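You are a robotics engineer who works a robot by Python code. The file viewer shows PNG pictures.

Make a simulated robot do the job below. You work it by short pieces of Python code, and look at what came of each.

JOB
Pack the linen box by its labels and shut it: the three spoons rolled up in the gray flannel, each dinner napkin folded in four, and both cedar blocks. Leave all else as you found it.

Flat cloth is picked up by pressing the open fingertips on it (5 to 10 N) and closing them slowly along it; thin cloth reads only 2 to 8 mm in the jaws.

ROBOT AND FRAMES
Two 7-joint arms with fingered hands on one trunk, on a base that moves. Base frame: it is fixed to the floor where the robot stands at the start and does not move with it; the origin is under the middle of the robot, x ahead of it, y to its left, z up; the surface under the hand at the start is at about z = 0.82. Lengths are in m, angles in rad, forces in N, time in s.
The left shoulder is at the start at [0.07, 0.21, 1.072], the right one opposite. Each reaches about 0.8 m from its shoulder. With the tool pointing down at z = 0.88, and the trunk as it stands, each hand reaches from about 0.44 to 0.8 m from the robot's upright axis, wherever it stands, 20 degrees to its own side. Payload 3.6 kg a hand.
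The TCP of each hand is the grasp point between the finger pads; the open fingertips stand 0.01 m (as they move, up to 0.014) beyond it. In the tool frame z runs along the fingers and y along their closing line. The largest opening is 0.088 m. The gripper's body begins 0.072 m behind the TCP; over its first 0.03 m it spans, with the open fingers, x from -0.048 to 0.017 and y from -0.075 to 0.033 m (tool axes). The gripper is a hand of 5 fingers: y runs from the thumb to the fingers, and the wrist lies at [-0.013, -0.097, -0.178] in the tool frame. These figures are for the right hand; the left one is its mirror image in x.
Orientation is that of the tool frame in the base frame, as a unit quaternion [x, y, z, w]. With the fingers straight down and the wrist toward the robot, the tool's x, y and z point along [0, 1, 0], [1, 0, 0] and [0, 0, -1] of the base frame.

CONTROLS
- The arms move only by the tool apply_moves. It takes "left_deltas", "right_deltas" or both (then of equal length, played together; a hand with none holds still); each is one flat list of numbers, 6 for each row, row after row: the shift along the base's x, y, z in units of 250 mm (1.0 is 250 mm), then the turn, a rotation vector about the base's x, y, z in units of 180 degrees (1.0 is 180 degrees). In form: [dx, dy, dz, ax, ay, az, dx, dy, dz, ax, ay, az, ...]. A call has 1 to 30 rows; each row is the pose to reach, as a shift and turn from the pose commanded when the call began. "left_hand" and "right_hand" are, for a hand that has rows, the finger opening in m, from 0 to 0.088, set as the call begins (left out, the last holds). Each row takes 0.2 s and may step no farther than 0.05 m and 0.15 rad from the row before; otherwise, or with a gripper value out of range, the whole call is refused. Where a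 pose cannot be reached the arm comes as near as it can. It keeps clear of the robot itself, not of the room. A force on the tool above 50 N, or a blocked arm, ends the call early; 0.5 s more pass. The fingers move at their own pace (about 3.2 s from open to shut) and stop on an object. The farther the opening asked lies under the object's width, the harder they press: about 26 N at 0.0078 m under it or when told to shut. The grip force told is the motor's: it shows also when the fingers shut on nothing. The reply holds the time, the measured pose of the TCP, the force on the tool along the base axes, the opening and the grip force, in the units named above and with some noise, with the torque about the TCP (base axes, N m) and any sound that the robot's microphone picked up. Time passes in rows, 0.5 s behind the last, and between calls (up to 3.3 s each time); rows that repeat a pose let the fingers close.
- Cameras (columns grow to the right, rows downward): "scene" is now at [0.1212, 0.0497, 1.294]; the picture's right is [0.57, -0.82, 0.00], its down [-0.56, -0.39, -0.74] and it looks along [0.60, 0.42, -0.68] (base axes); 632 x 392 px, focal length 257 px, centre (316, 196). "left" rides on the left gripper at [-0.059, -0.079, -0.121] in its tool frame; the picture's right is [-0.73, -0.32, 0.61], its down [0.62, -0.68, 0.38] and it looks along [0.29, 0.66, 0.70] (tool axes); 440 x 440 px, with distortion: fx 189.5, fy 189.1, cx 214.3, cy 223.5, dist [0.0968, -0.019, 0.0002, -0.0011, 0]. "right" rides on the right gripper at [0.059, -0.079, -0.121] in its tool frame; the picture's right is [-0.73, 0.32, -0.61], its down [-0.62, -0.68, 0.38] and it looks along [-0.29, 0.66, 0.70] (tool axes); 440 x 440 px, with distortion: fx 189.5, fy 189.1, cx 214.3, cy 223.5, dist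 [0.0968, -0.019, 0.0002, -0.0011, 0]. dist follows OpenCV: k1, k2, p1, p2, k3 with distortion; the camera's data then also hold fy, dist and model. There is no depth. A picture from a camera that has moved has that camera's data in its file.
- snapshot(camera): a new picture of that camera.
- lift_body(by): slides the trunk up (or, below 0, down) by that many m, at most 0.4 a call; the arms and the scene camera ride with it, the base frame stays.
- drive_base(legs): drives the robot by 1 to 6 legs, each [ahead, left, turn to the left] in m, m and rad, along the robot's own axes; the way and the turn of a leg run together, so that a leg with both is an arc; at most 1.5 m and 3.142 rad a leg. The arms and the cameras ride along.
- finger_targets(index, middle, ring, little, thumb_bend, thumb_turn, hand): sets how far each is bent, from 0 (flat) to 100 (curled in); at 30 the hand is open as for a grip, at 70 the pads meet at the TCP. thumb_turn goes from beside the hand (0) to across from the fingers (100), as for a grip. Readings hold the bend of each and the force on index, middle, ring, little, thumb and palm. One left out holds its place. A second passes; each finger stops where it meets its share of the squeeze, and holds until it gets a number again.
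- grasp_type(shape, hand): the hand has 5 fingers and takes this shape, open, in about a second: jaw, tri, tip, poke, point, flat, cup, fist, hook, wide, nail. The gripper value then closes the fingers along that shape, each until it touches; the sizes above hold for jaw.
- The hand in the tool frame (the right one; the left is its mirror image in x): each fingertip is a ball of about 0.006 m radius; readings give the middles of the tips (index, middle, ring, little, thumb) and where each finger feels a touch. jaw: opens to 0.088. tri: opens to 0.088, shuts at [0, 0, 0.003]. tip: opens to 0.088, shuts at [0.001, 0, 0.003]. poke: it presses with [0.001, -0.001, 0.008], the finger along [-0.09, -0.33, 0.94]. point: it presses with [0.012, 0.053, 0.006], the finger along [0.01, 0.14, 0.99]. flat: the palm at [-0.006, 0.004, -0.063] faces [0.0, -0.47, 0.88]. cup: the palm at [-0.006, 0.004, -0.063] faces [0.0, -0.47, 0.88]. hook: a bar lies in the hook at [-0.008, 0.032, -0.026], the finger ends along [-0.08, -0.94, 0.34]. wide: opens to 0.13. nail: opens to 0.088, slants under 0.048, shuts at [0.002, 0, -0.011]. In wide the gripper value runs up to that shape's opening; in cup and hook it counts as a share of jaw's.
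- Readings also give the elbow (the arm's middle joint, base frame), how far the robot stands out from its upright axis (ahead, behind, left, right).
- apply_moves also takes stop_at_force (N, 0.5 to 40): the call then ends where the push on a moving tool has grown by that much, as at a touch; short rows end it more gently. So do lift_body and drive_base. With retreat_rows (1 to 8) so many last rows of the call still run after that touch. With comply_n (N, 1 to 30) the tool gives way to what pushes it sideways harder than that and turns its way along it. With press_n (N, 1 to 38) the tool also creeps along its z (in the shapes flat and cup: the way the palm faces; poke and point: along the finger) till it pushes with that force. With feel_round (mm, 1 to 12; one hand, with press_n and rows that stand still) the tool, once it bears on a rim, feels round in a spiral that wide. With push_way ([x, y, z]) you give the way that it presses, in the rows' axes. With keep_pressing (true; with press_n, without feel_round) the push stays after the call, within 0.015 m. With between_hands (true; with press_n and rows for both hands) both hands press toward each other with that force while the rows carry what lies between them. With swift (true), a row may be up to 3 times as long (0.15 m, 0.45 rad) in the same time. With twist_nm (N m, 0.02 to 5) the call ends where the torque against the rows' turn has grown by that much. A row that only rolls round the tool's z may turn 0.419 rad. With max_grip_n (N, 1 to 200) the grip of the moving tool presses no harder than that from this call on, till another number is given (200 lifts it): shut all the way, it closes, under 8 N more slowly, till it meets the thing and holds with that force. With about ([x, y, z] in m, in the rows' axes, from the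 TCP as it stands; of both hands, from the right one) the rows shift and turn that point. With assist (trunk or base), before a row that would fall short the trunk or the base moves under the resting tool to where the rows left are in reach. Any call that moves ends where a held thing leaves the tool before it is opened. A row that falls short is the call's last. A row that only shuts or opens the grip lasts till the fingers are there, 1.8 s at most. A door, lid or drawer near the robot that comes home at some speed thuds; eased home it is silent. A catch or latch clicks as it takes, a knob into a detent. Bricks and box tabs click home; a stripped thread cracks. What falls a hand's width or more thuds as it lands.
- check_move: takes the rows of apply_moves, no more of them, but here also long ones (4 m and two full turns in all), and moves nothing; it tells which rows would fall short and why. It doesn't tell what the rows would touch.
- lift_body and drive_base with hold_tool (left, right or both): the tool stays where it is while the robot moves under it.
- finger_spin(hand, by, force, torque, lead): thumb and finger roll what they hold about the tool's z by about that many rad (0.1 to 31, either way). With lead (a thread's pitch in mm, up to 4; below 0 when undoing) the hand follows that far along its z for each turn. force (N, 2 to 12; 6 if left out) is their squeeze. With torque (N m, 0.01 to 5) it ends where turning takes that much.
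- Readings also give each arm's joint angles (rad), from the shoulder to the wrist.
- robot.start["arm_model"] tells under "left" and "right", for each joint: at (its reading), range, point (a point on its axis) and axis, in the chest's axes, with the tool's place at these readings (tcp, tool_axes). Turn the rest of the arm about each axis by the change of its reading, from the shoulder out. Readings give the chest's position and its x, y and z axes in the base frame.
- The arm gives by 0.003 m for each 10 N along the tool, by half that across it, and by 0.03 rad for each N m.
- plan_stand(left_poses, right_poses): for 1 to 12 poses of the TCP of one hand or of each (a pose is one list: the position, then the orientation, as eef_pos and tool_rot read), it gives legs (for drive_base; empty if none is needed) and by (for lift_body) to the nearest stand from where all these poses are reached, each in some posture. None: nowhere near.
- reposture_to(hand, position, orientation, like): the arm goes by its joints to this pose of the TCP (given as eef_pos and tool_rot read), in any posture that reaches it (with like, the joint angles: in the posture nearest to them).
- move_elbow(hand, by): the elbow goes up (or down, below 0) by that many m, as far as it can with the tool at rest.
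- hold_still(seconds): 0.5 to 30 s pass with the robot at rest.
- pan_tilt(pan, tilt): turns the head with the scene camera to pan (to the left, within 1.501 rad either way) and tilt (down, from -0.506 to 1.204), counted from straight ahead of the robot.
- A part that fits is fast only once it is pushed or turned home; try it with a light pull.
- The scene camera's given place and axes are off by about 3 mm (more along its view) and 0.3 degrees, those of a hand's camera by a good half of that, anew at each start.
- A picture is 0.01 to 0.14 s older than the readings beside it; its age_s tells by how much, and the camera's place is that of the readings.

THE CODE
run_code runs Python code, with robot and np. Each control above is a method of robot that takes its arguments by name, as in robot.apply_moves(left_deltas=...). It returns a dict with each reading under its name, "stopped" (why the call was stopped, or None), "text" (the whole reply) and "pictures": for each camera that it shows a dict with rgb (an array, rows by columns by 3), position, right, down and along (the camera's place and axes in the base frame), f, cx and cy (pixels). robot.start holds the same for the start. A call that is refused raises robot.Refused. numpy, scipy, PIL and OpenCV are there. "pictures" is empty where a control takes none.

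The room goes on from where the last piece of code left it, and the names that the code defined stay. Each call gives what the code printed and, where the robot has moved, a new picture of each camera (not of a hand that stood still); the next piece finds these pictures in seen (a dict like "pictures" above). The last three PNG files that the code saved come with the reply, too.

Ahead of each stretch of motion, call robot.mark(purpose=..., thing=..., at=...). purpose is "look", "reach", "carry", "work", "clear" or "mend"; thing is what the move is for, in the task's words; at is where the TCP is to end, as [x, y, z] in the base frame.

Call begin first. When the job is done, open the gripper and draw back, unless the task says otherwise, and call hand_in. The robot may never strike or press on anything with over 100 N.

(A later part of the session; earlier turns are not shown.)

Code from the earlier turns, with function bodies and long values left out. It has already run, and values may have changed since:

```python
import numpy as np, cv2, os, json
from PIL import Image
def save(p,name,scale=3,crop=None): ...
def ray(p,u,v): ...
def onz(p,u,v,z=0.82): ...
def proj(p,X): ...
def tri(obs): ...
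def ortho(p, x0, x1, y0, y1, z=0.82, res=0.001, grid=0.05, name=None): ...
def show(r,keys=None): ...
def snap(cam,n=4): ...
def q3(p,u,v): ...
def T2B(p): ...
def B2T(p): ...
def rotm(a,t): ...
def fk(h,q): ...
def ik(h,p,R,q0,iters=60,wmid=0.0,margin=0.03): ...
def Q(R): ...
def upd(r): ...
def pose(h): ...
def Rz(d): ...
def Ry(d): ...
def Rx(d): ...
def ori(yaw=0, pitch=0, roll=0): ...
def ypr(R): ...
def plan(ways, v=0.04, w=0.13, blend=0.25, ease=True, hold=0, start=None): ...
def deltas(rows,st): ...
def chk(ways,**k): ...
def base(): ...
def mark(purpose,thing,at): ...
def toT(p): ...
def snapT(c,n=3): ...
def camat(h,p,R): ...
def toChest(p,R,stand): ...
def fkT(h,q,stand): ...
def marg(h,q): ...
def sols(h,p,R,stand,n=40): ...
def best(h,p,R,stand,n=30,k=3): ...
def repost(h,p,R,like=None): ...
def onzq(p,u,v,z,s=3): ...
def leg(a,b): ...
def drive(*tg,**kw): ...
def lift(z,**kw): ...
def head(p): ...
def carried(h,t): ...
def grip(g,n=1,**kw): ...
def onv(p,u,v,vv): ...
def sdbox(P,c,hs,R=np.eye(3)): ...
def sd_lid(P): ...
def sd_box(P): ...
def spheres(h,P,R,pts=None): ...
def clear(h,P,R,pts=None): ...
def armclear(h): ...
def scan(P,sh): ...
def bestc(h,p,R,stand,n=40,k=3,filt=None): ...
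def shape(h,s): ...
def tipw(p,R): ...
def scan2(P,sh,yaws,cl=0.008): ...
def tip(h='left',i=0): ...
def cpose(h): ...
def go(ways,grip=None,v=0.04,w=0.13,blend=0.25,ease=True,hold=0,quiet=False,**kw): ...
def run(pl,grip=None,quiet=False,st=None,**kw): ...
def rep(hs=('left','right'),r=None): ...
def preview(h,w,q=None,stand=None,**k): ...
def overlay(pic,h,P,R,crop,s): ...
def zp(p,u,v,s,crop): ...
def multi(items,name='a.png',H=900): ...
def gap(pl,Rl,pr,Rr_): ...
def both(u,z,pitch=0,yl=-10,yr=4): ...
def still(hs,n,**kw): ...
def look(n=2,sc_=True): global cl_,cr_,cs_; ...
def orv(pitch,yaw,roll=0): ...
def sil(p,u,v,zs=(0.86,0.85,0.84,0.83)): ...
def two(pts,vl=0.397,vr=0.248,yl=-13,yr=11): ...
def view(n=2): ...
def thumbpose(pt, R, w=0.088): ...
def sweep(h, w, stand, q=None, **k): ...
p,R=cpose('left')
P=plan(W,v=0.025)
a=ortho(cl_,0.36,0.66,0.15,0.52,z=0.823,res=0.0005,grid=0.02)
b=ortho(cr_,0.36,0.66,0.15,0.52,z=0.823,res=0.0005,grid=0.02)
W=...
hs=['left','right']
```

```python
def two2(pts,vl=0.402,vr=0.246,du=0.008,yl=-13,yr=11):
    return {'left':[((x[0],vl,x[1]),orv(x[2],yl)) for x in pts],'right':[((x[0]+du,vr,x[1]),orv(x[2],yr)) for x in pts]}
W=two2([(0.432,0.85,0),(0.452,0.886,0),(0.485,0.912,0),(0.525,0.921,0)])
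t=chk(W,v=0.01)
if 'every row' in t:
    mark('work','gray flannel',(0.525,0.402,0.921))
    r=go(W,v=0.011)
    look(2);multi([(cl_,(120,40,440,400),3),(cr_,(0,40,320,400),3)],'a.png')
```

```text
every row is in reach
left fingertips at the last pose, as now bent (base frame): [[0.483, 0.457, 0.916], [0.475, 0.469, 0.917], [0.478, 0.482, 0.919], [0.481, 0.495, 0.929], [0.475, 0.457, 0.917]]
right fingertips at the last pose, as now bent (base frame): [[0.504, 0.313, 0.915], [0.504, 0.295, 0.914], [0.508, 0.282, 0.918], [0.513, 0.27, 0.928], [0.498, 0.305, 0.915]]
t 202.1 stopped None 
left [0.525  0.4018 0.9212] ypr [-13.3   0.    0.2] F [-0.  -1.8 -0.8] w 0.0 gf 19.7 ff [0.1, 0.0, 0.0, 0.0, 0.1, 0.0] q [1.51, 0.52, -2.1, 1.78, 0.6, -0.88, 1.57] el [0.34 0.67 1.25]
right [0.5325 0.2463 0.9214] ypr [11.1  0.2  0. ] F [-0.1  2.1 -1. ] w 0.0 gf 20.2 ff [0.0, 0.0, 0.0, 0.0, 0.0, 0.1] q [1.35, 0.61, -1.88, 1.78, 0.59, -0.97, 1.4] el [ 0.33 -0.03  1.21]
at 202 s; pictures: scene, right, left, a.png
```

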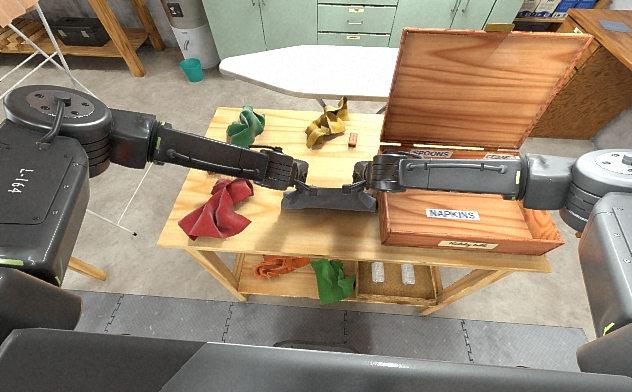

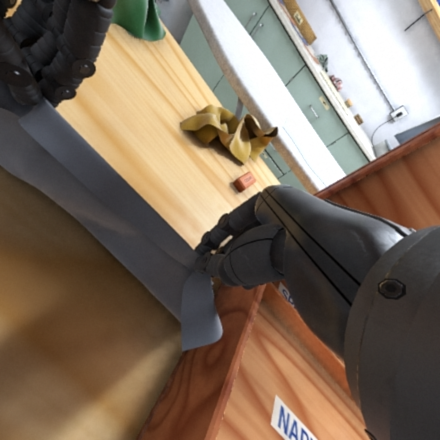

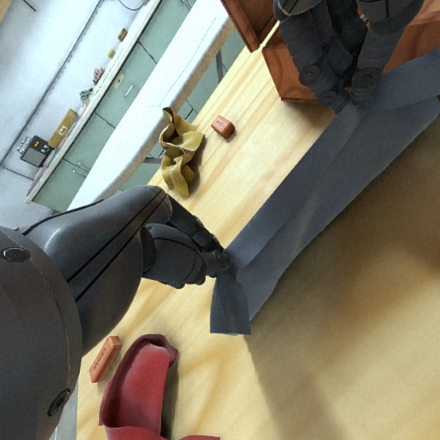

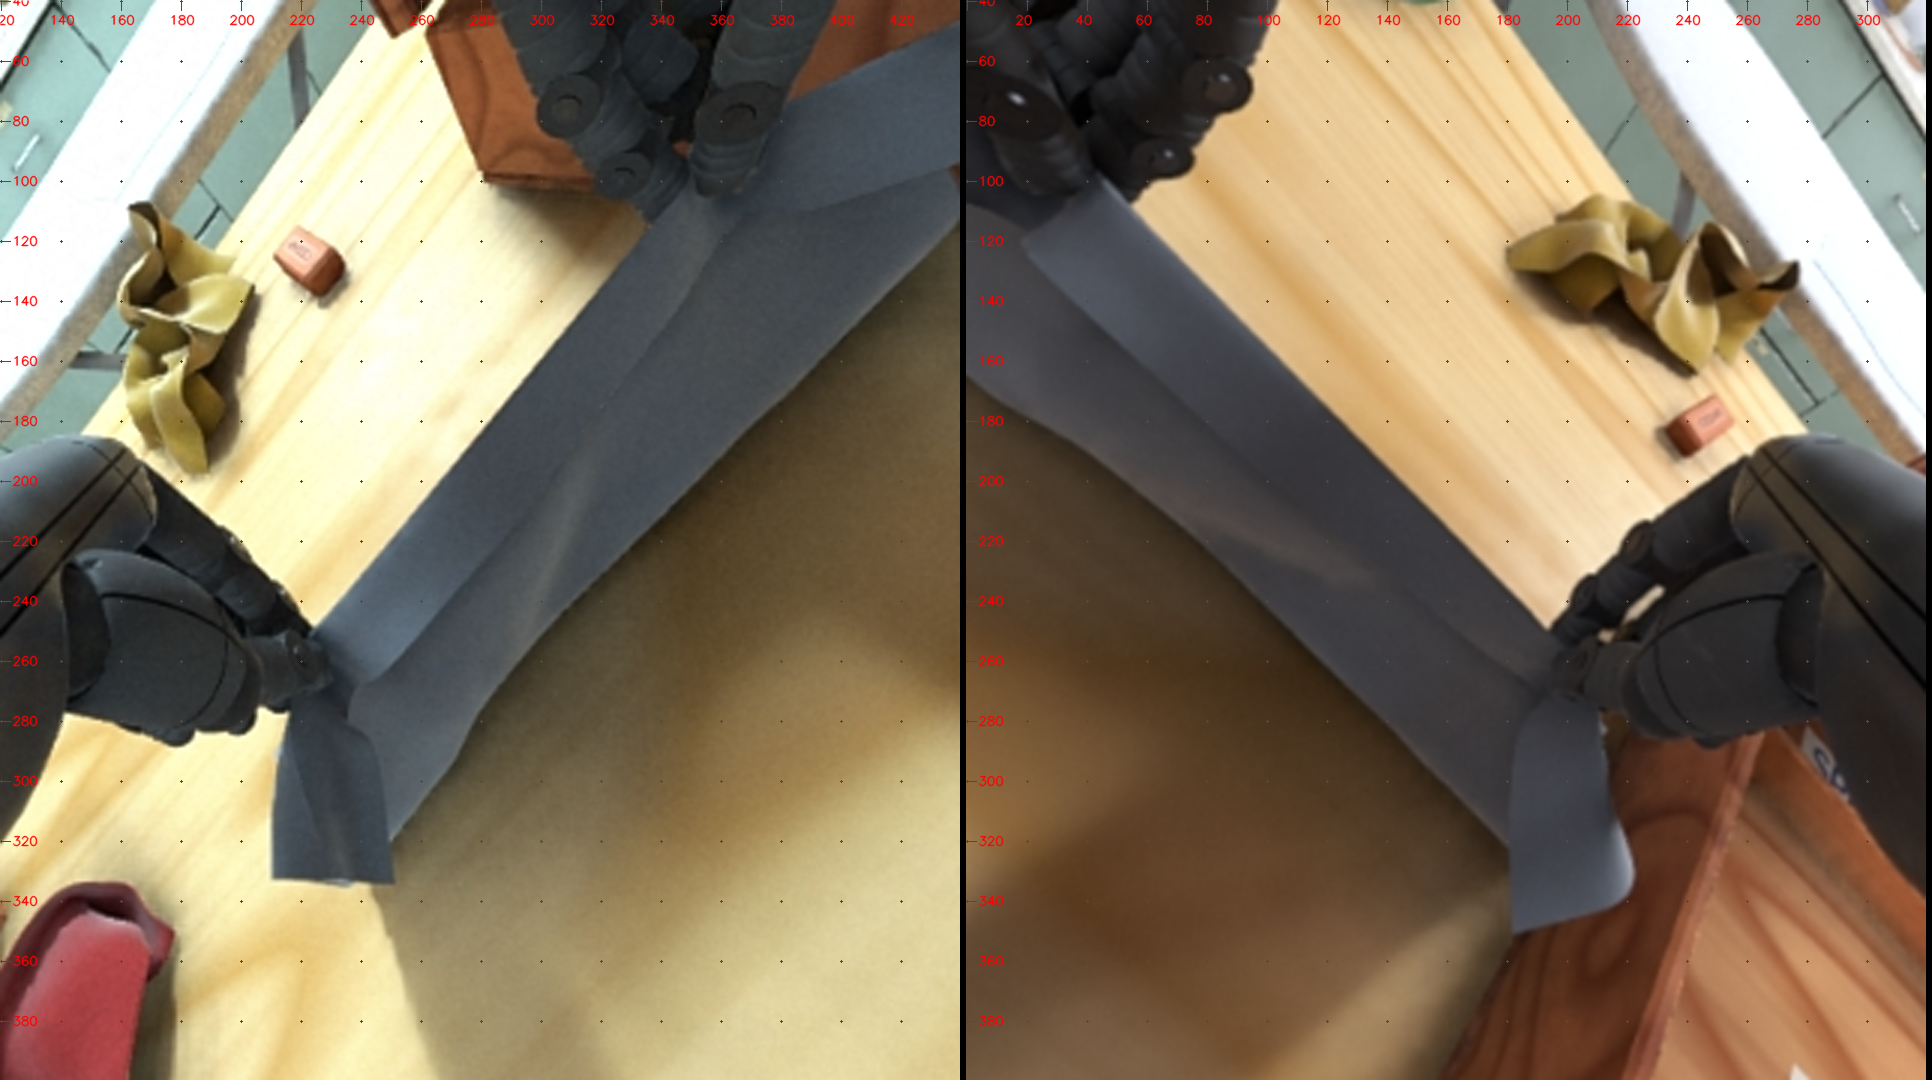

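```python
W=two2([(0.556,0.912,2),(0.582,0.888,6),(0.597,0.857,10)],du=0.006)
t=chk(W,v=0.01);preview('right',W['right'],v=0.02)
if 'every row' in t:
    mark('work','gray flannel',(0.597,0.402,0.857))
    r=go(W,v=0.011)
    view()
```

```text
every row is in reach
left fingertips at the last pose, as now bent (base frame): [[0.554, 0.464, 0.852], [0.546, 0.476, 0.855], [0.549, 0.49, 0.856], [0.554, 0.503, 0.865], [0.546, 0.465, 0.855]]
right fingertips at the last pose, as now bent (base frame): [[0.574, 0.321, 0.854], [0.573, 0.303, 0.854], [0.578, 0.29, 0.857], [0.584, 0.278, 0.866], [0.568, 0.313, 0.855]]
[(0.06, 11), (0.054, 11), (0.047, 11), (0.039, 11), (0.032, 11), (0.03, 11), (0.03, 11)] [ 1.28  0.33 -1.89  1.11  1.1  -0.72  0.91]
t 205.1 stopped None 
left [0.5972 0.4019 0.8572] ypr [-12.6   9.4  -2.2] F [-0.  -1.8  0.8] w 0.0 gf 20.1 ff [0.1, 0.1, 0.0, 0.0, 0.1, 0.0] q [1.4, 0.28, -2.12, 1.16, 1.17, -0.6, 1.04] el [0.36 0.6  1.21]
right [0.6026 0.2466 0.8576] ypr [10.7  9.6  1.9] F [-0.3  1.6 -0.5] w 0.0 gf 20.2 ff [0.0, 0.1, 0.1, 0.1, 0.0, 0.0] q [1.28, 0.36, -1.88, 1.15, 1.05, -0.72, 0.95] el [0.35 0.04 1.18]
at 205 s; pictures: scene, right, left, a.png, b.png
```

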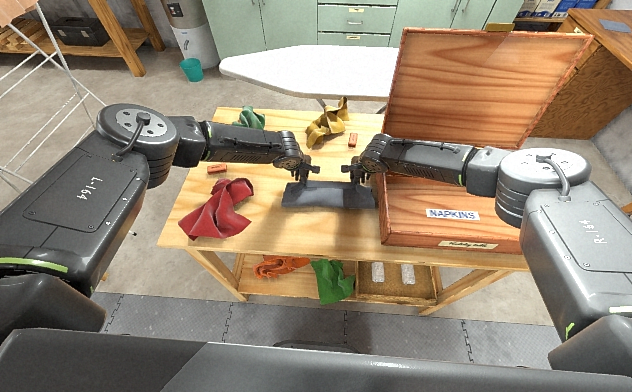

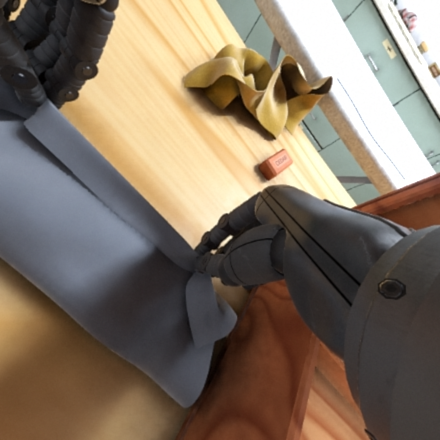

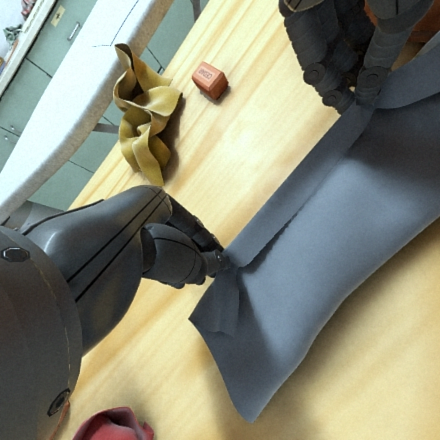

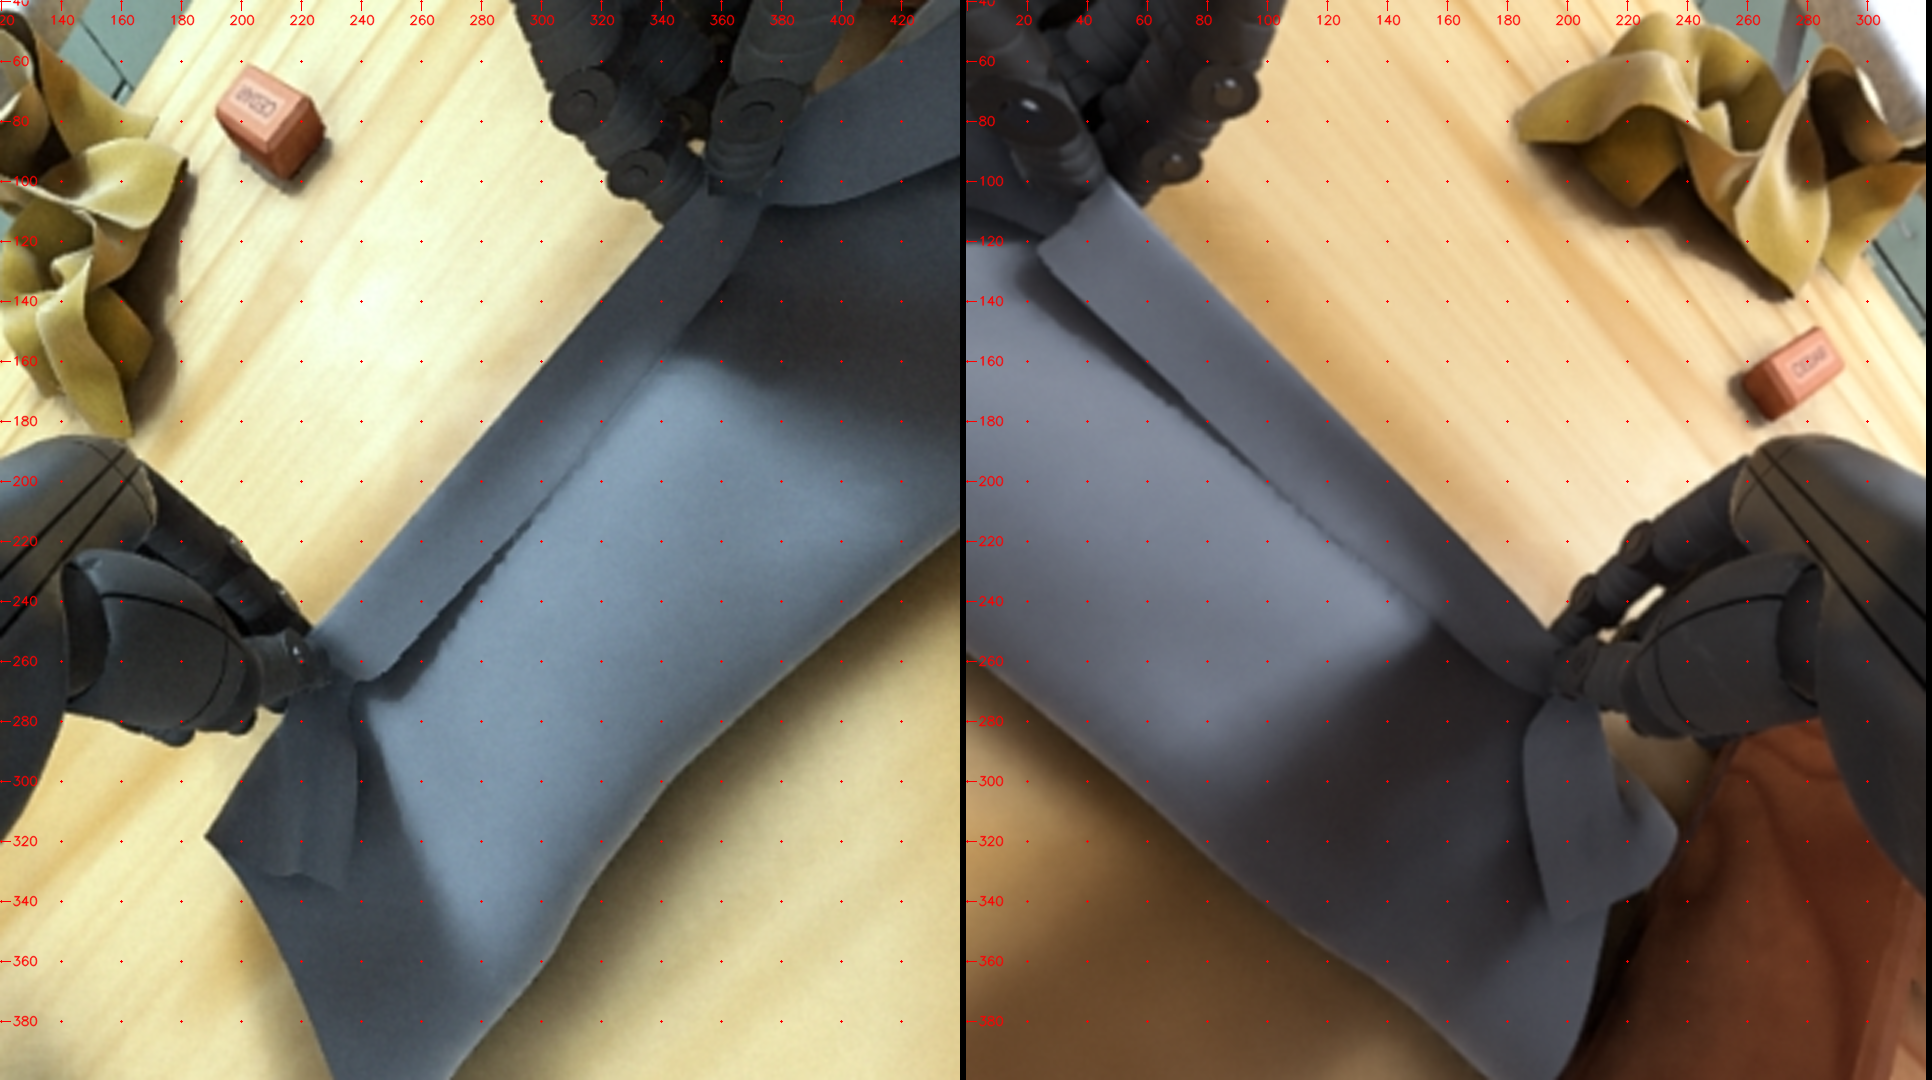

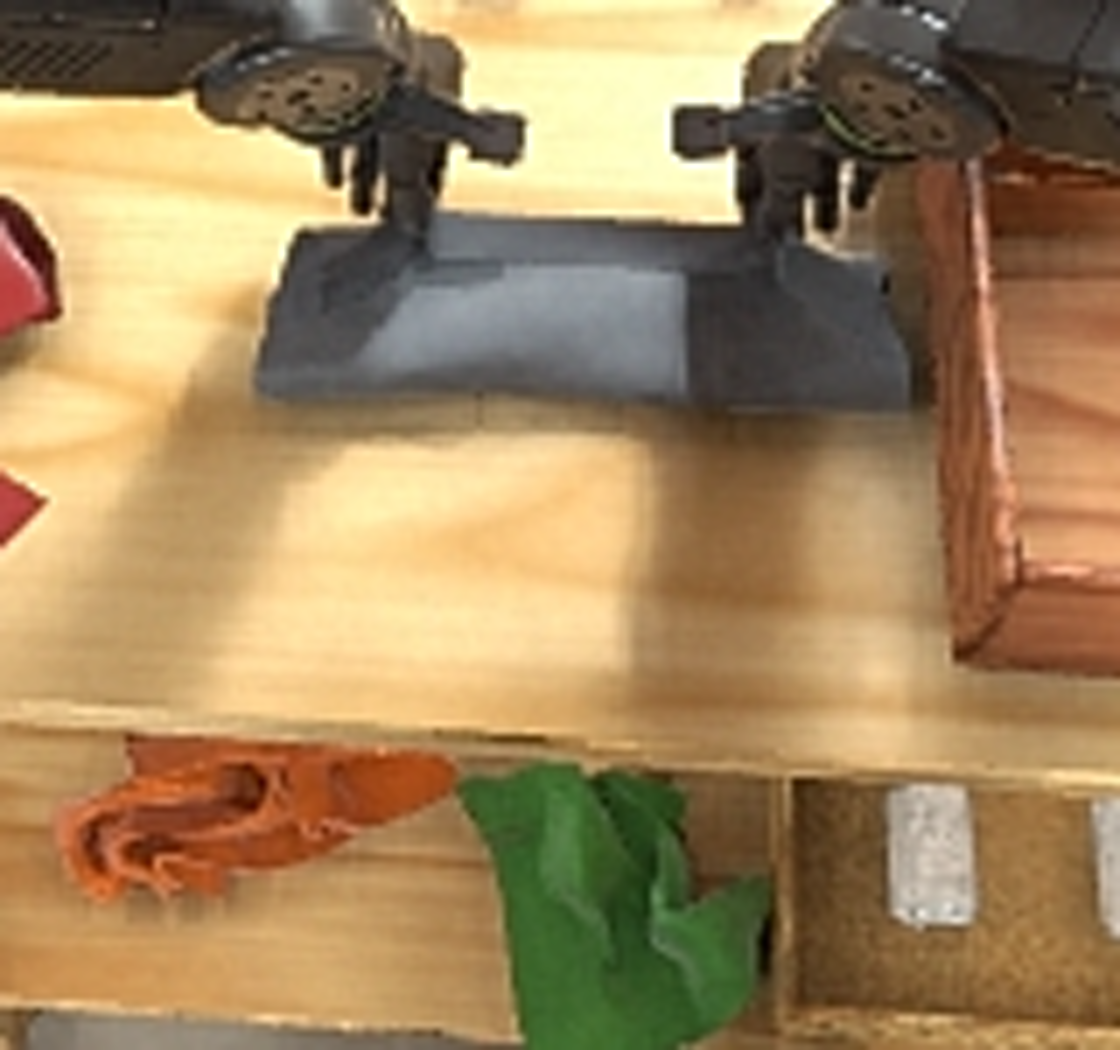

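```python
a=ortho(cl_,0.46,0.66,0.15,0.52,z=0.832,res=0.0005,grid=0.02)
b=ortho(cr_,0.46,0.66,0.15,0.52,z=0.832,res=0.0005,grid=0.02)
c=ortho(cs_,0.46,0.66,0.15,0.52,z=0.828,res=0.0005,grid=0.02)
Image.fromarray(np.vstack([np.hstack([a,b]),np.hstack([c,c*0])])).save('a.png')
print(cl_['position'],cr_['position'],cs_['position'])
```

```text
[0.5285 0.3622 0.9915] [0.5361 0.2895 0.993 ] [0.1235 0.3359 1.483 ]
at 205 s; pictures: a.png
```

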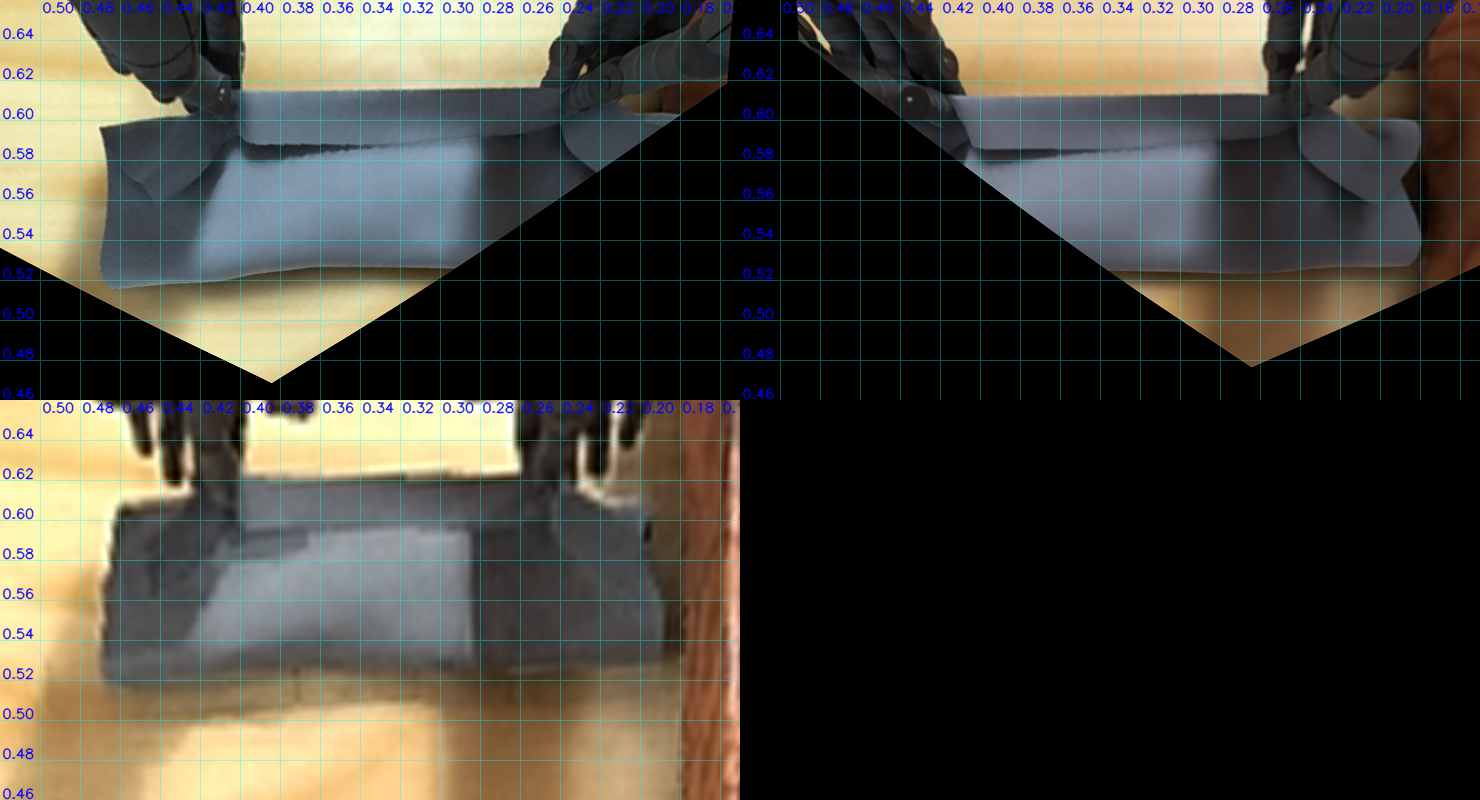

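```python
W=two2([(0.601,0.845,13),(0.601,0.8335,16)],du=0.006)
t=chk(W,v=0.01);preview('right',W['right'],v=0.02)
if 'every row' in t:
    mark('work','gray flannel',(0.601,0.402,0.8335))
    r=go(W,v=0.005,stop_at_force=8)
    view()
```

```text
every row is in reach
left fingertips at the last pose, as now bent (base frame): [[0.557, 0.464, 0.828], [0.55, 0.476, 0.832], [0.553, 0.49, 0.833], [0.559, 0.503, 0.841], [0.55, 0.465, 0.832]]
right fingertips at the last pose, as now bent (base frame): [[0.577, 0.321, 0.829], [0.577, 0.303, 0.83], [0.582, 0.29, 0.832], [0.589, 0.278, 0.841], [0.572, 0.313, 0.832]]
[(0.03, 11), (0.027, 8), (0.026, 8)] [ 1.22  0.23 -1.84  0.85  1.33 -0.74  0.63]
t 207.1 stopped None 
left [0.6011 0.4023 0.8331] ypr [-12.6  16.3  -3.5] F [ 0.  -1.4  0.3] w 0.0 gf 20.3 ff [0.0, 0.1, 0.1, 0.0, 0.0, 0.0] q [1.29, 0.2, -2.04, 0.89, 1.48, -0.66, 0.66] el [0.36 0.58 1.18]
right [0.6075 0.246  0.8332] ypr [10.5 15.9  2.9] F [-0.1  1.6  0.3] w 0.0 gf 20.5 ff [0.0, 0.0, 0.1, 0.0, 0.0, 0.0] q [1.21, 0.26, -1.83, 0.89, 1.29, -0.74, 0.66] el [0.35 0.07 1.16]
at 207 s; pictures: scene, right, left, a.png, b.png
```

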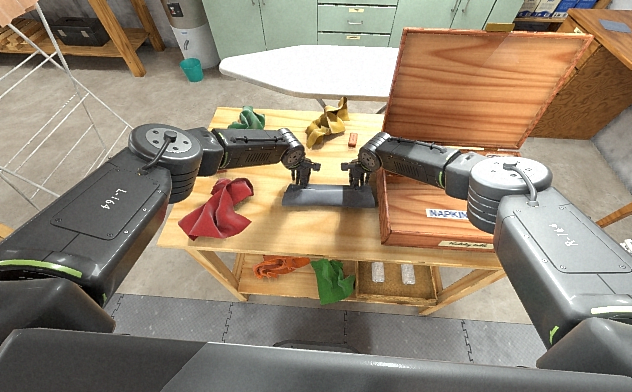

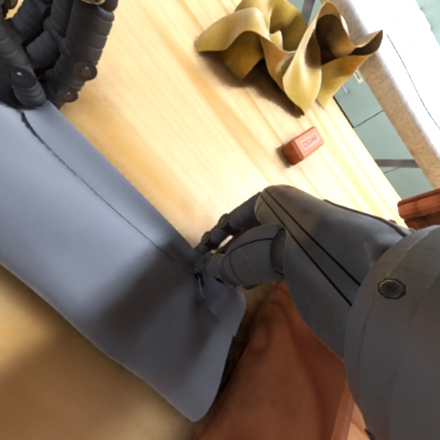

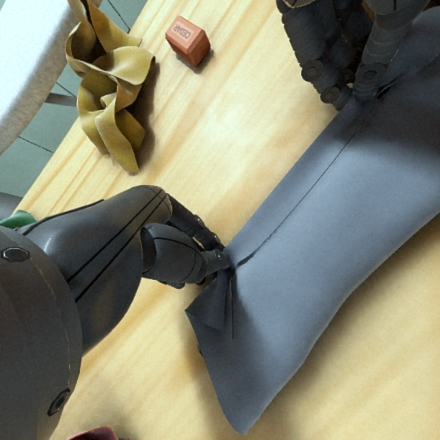

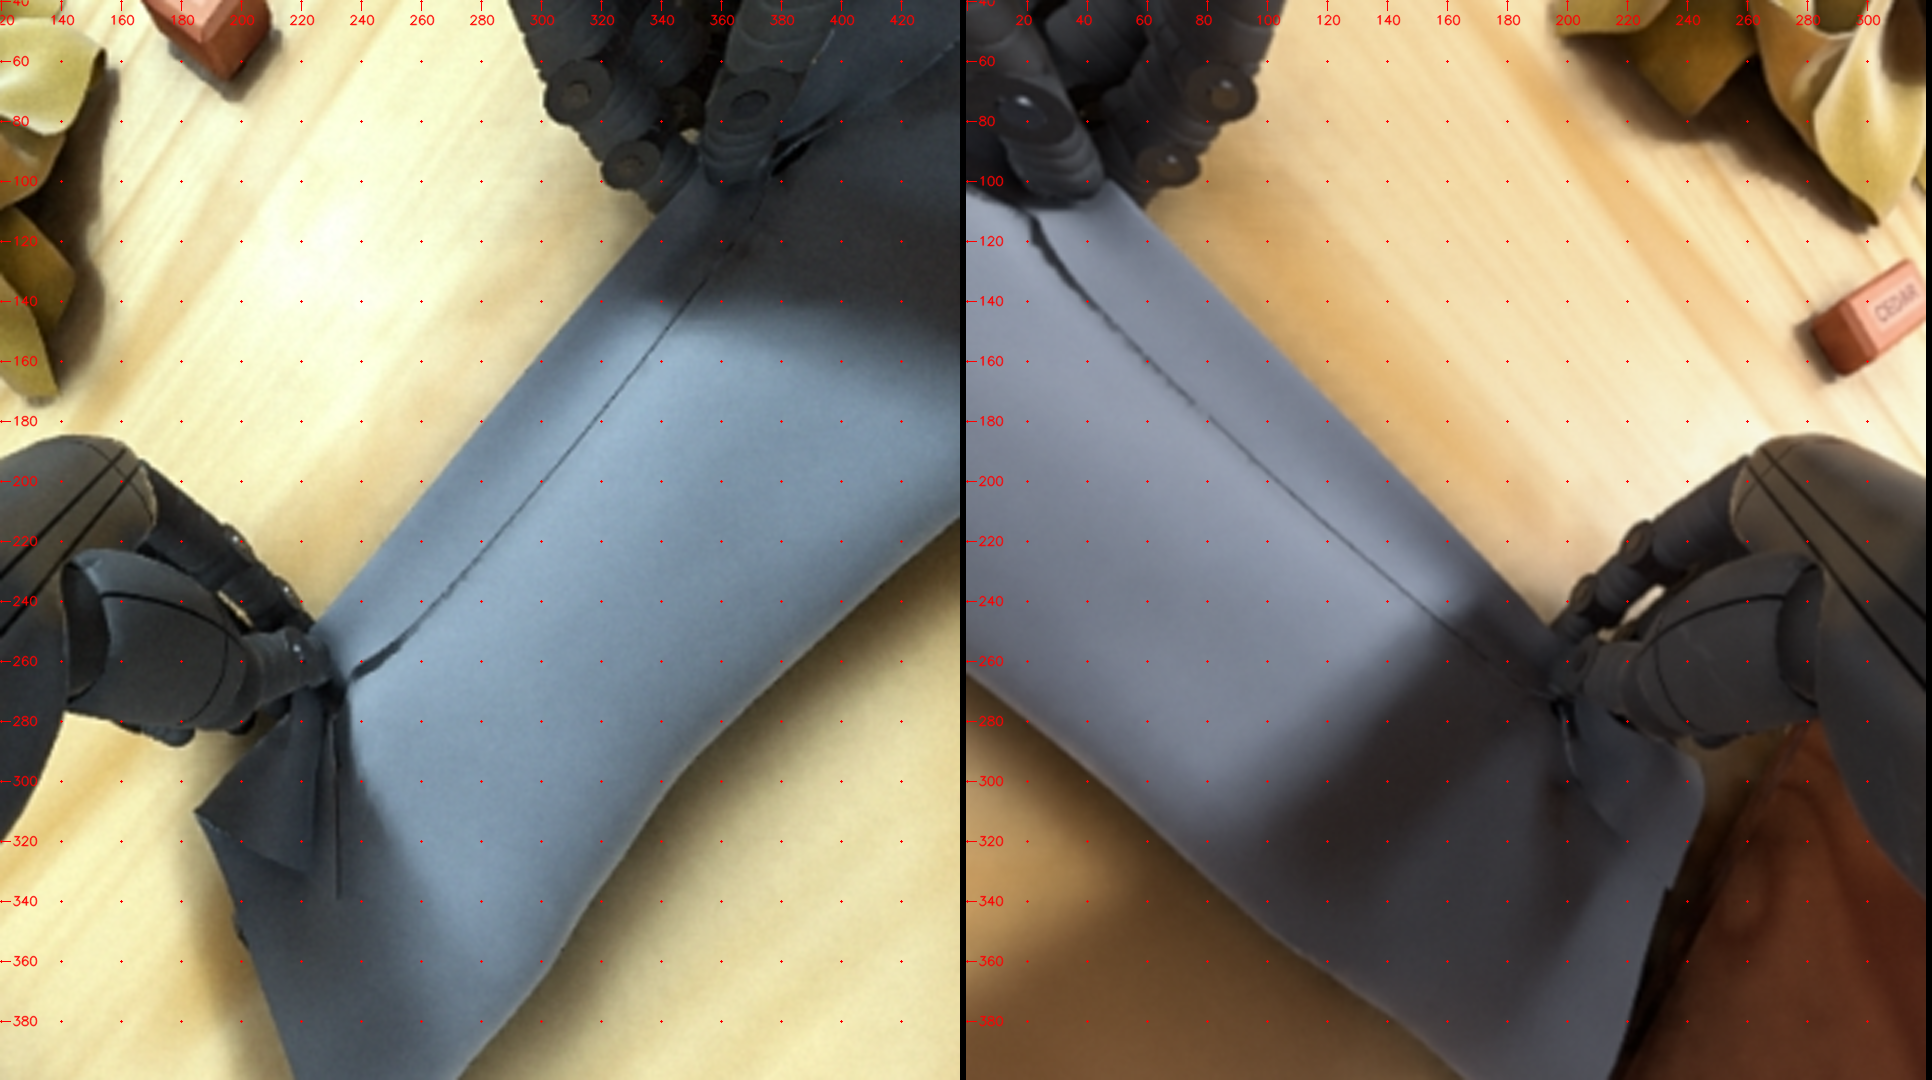

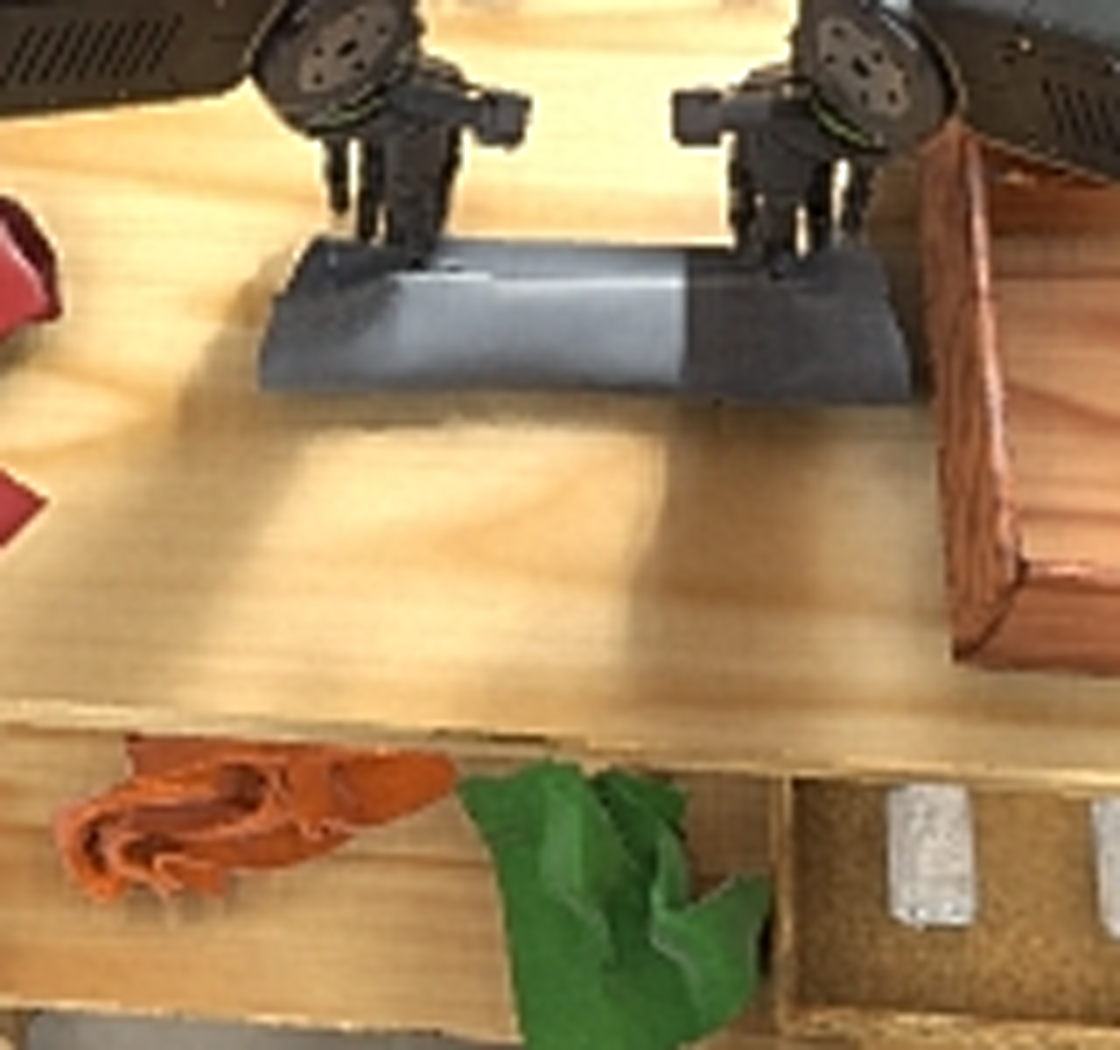

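```python
print(tip('left',4),tip('right',4),tip('left',0),tip('right',0))
tl,tr=tip('left',4),tip('right',4)
def tw(t,yaw,l):
    return [(thumbpose((t[0]+d,t[1],z),orv(pt,yaw),w),orv(pt,yaw)) for d,z,pt,w in l]
L=[(0.0,0.8325,7,0.02),(0.008,0.8305,2,0.02),(0.035,0.8295,0,0.02),(0.045,0.85,0,0.02),(0.04,0.88,0,0.02)]
W={'left':tw(tl,-13,L),'right':tw(tr,11,L)}
t=chk(W,v=0.01);preview('right',W['right'],v=0.02)
if 'every row' in t:
    mark('clear','gray flannel',W['left'][-1][0])
    r=go(W,grip={'left':0.02,'right':0.02},v=[0.003,0.005,0.006,0.012,0.02],w=0.05,blend=0.1)
    view()
```

```text
[0.6008 0.3982 0.8315] [0.6038 0.2474 0.8314] [0.606  0.3976 0.8274] [0.6096 0.2542 0.8285]
every row is in reach
left fingertips at the last pose, as now bent (base frame): [[0.615, 0.462, 0.877], [0.604, 0.475, 0.879], [0.609, 0.489, 0.881], [0.613, 0.501, 0.891], [0.607, 0.463, 0.879]]
right fingertips at the last pose, as now bent (base frame): [[0.629, 0.332, 0.877], [0.629, 0.314, 0.878], [0.633, 0.301, 0.881], [0.638, 0.288, 0.891], [0.623, 0.324, 0.879]]
[(0.028, 8), (0.028, 6), (0.027, 6), (0.03, 6), (0.034, 11), (0.036, 11), (0.039, 11)] [ 1.3   0.26 -1.89  0.96  0.99 -0.62  0.95]
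t 210.9 stopped None 
left [0.6569 0.3945 0.8806] ypr [-13.3  -0.3   0.2] F [ 0.1 -0.  -0.5] w 0.02 gf 0.1 ff [0.0, 0.0, 0.1, 0.0, 0.0, 0.0] q [1.35, 0.23, -2.01, 0.99, 1.0, -0.56, 1.02] el [0.36 0.59 1.2 ]
right [0.6594 0.2497 0.881 ] ypr [10.9 -0.3  0.1] F [ 0.3  0.1 -0.9] w 0.0207 gf 0.0 ff [0.0, 0.0, 0.0, 0.0, 0.0, 0.1] q [1.3, 0.29, -1.91, 1.01, 0.94, -0.61, 1.01] el [0.36 0.06 1.19]
at 211 s; pictures: scene, right, left, a.png, b.png
```

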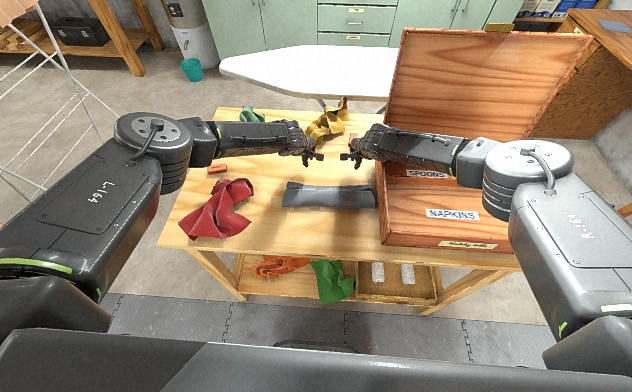

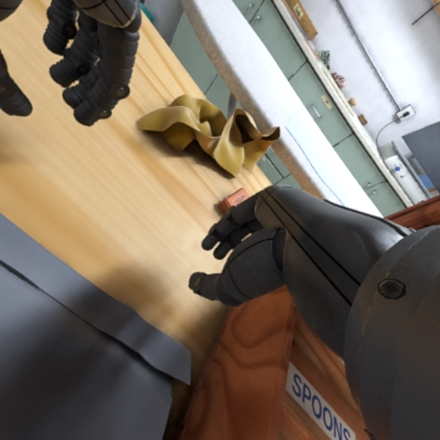

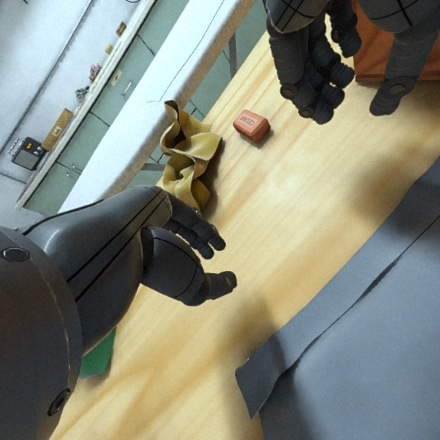

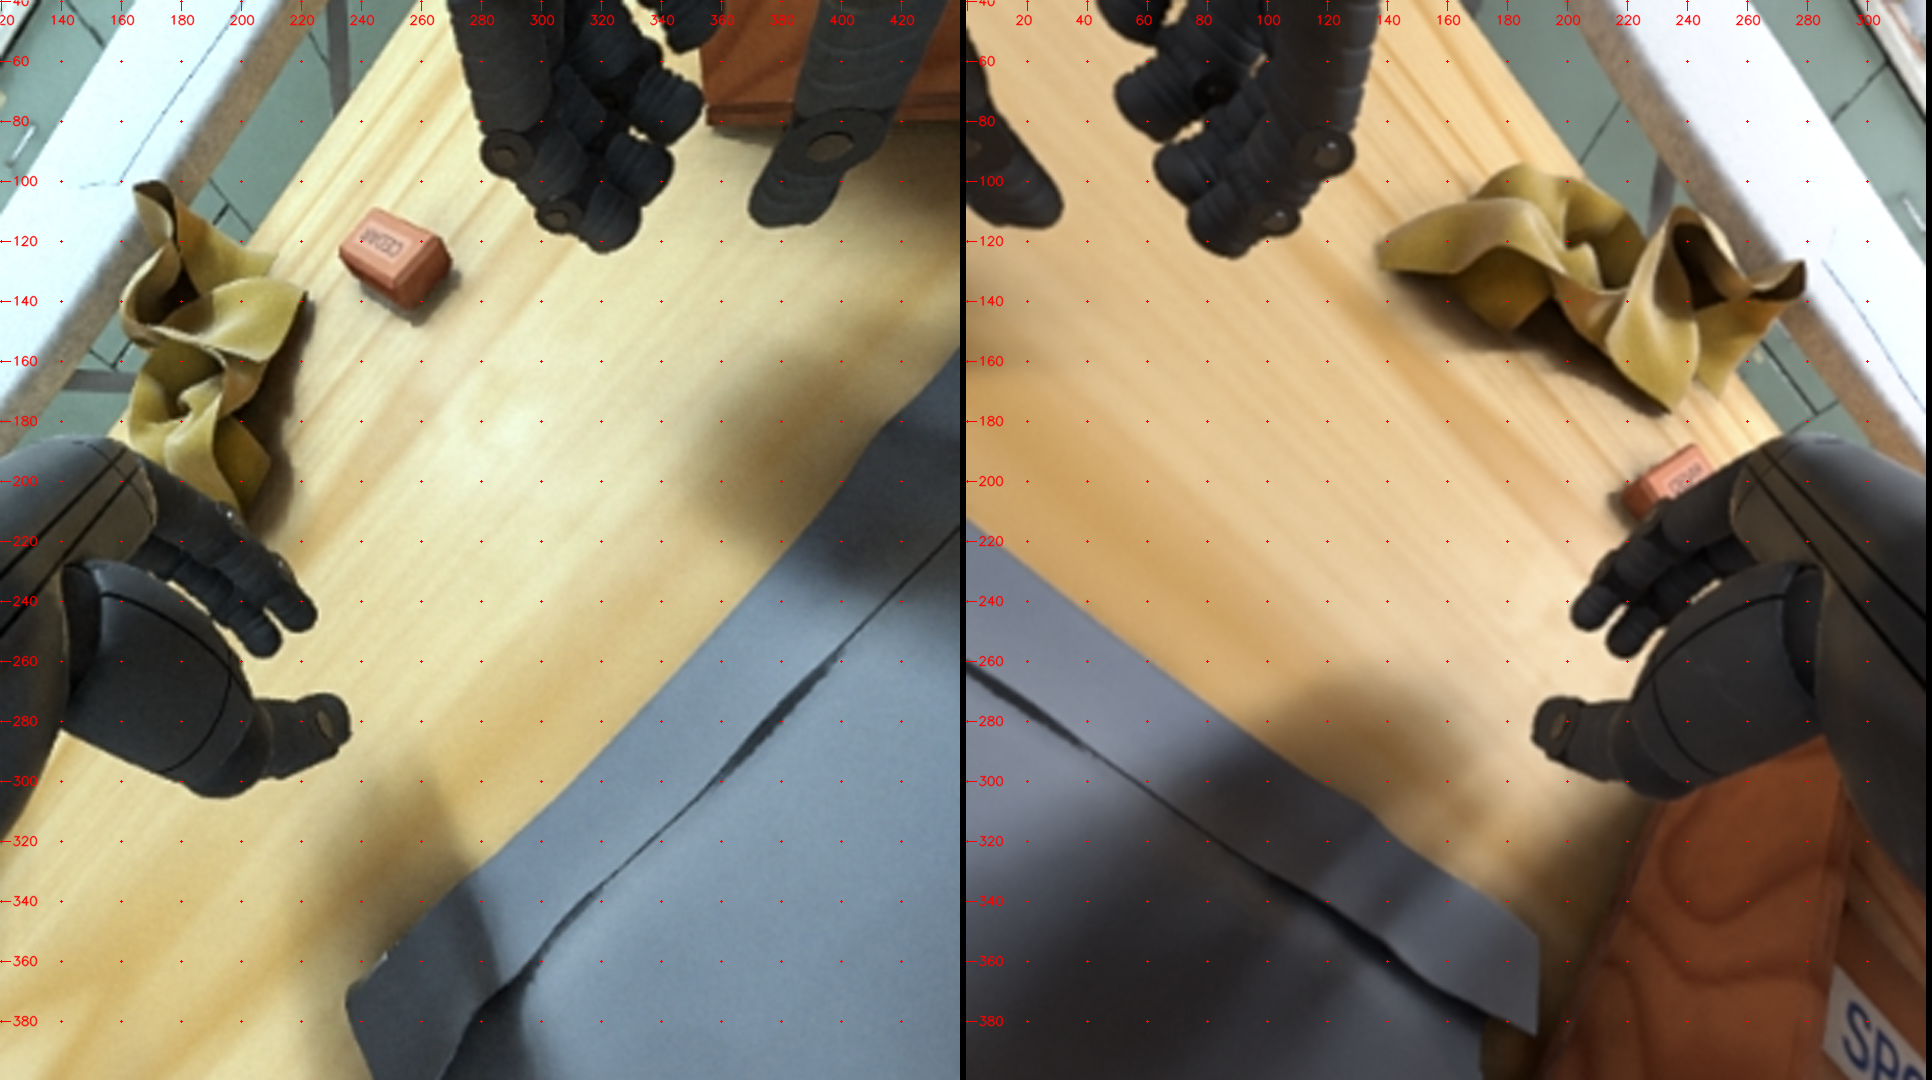

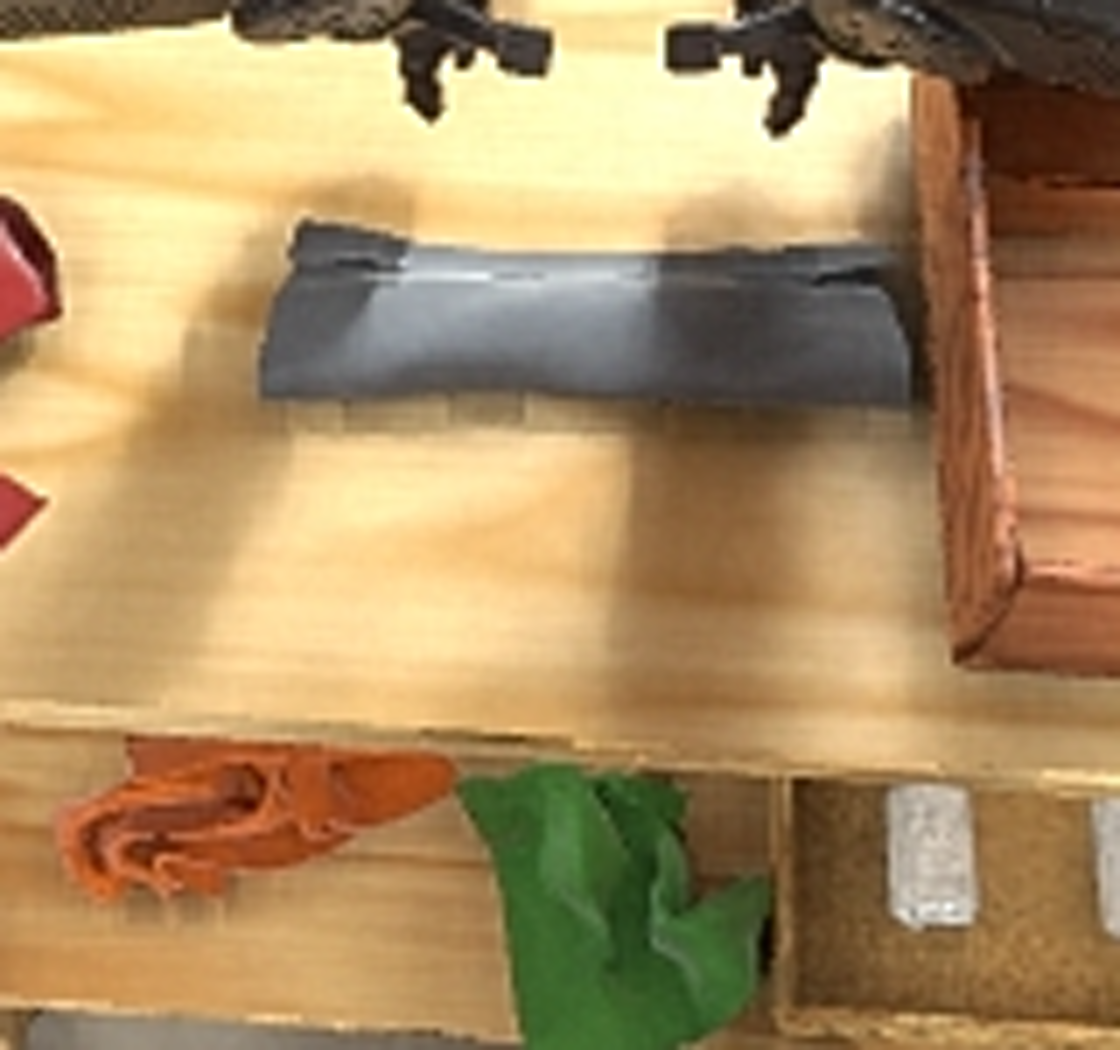

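```python
look(4)
rows=[]
for z in (0.826,0.842):
    a=ortho(cl_,0.49,0.65,0.17,0.49,z=z,res=0.0005,grid=0.02)
    b=ortho(cr_,0.49,0.65,0.17,0.49,z=z,res=0.0005,grid=0.02)
    c=ortho(cs_,0.49,0.65,0.17,0.49,z=z,res=0.0005,grid=0.02)
    rows.append(np.hstack([a,b,c]))
Image.fromarray(np.vstack(rows)).save('a.png')
print(cl_['position'],cr_['position'],cs_['position'])
```

```text
[0.5655 0.3551 1.0008] [0.5706 0.2929 1.0026] [0.1238 0.3357 1.4836]
at 211 s; pictures: a.png
```

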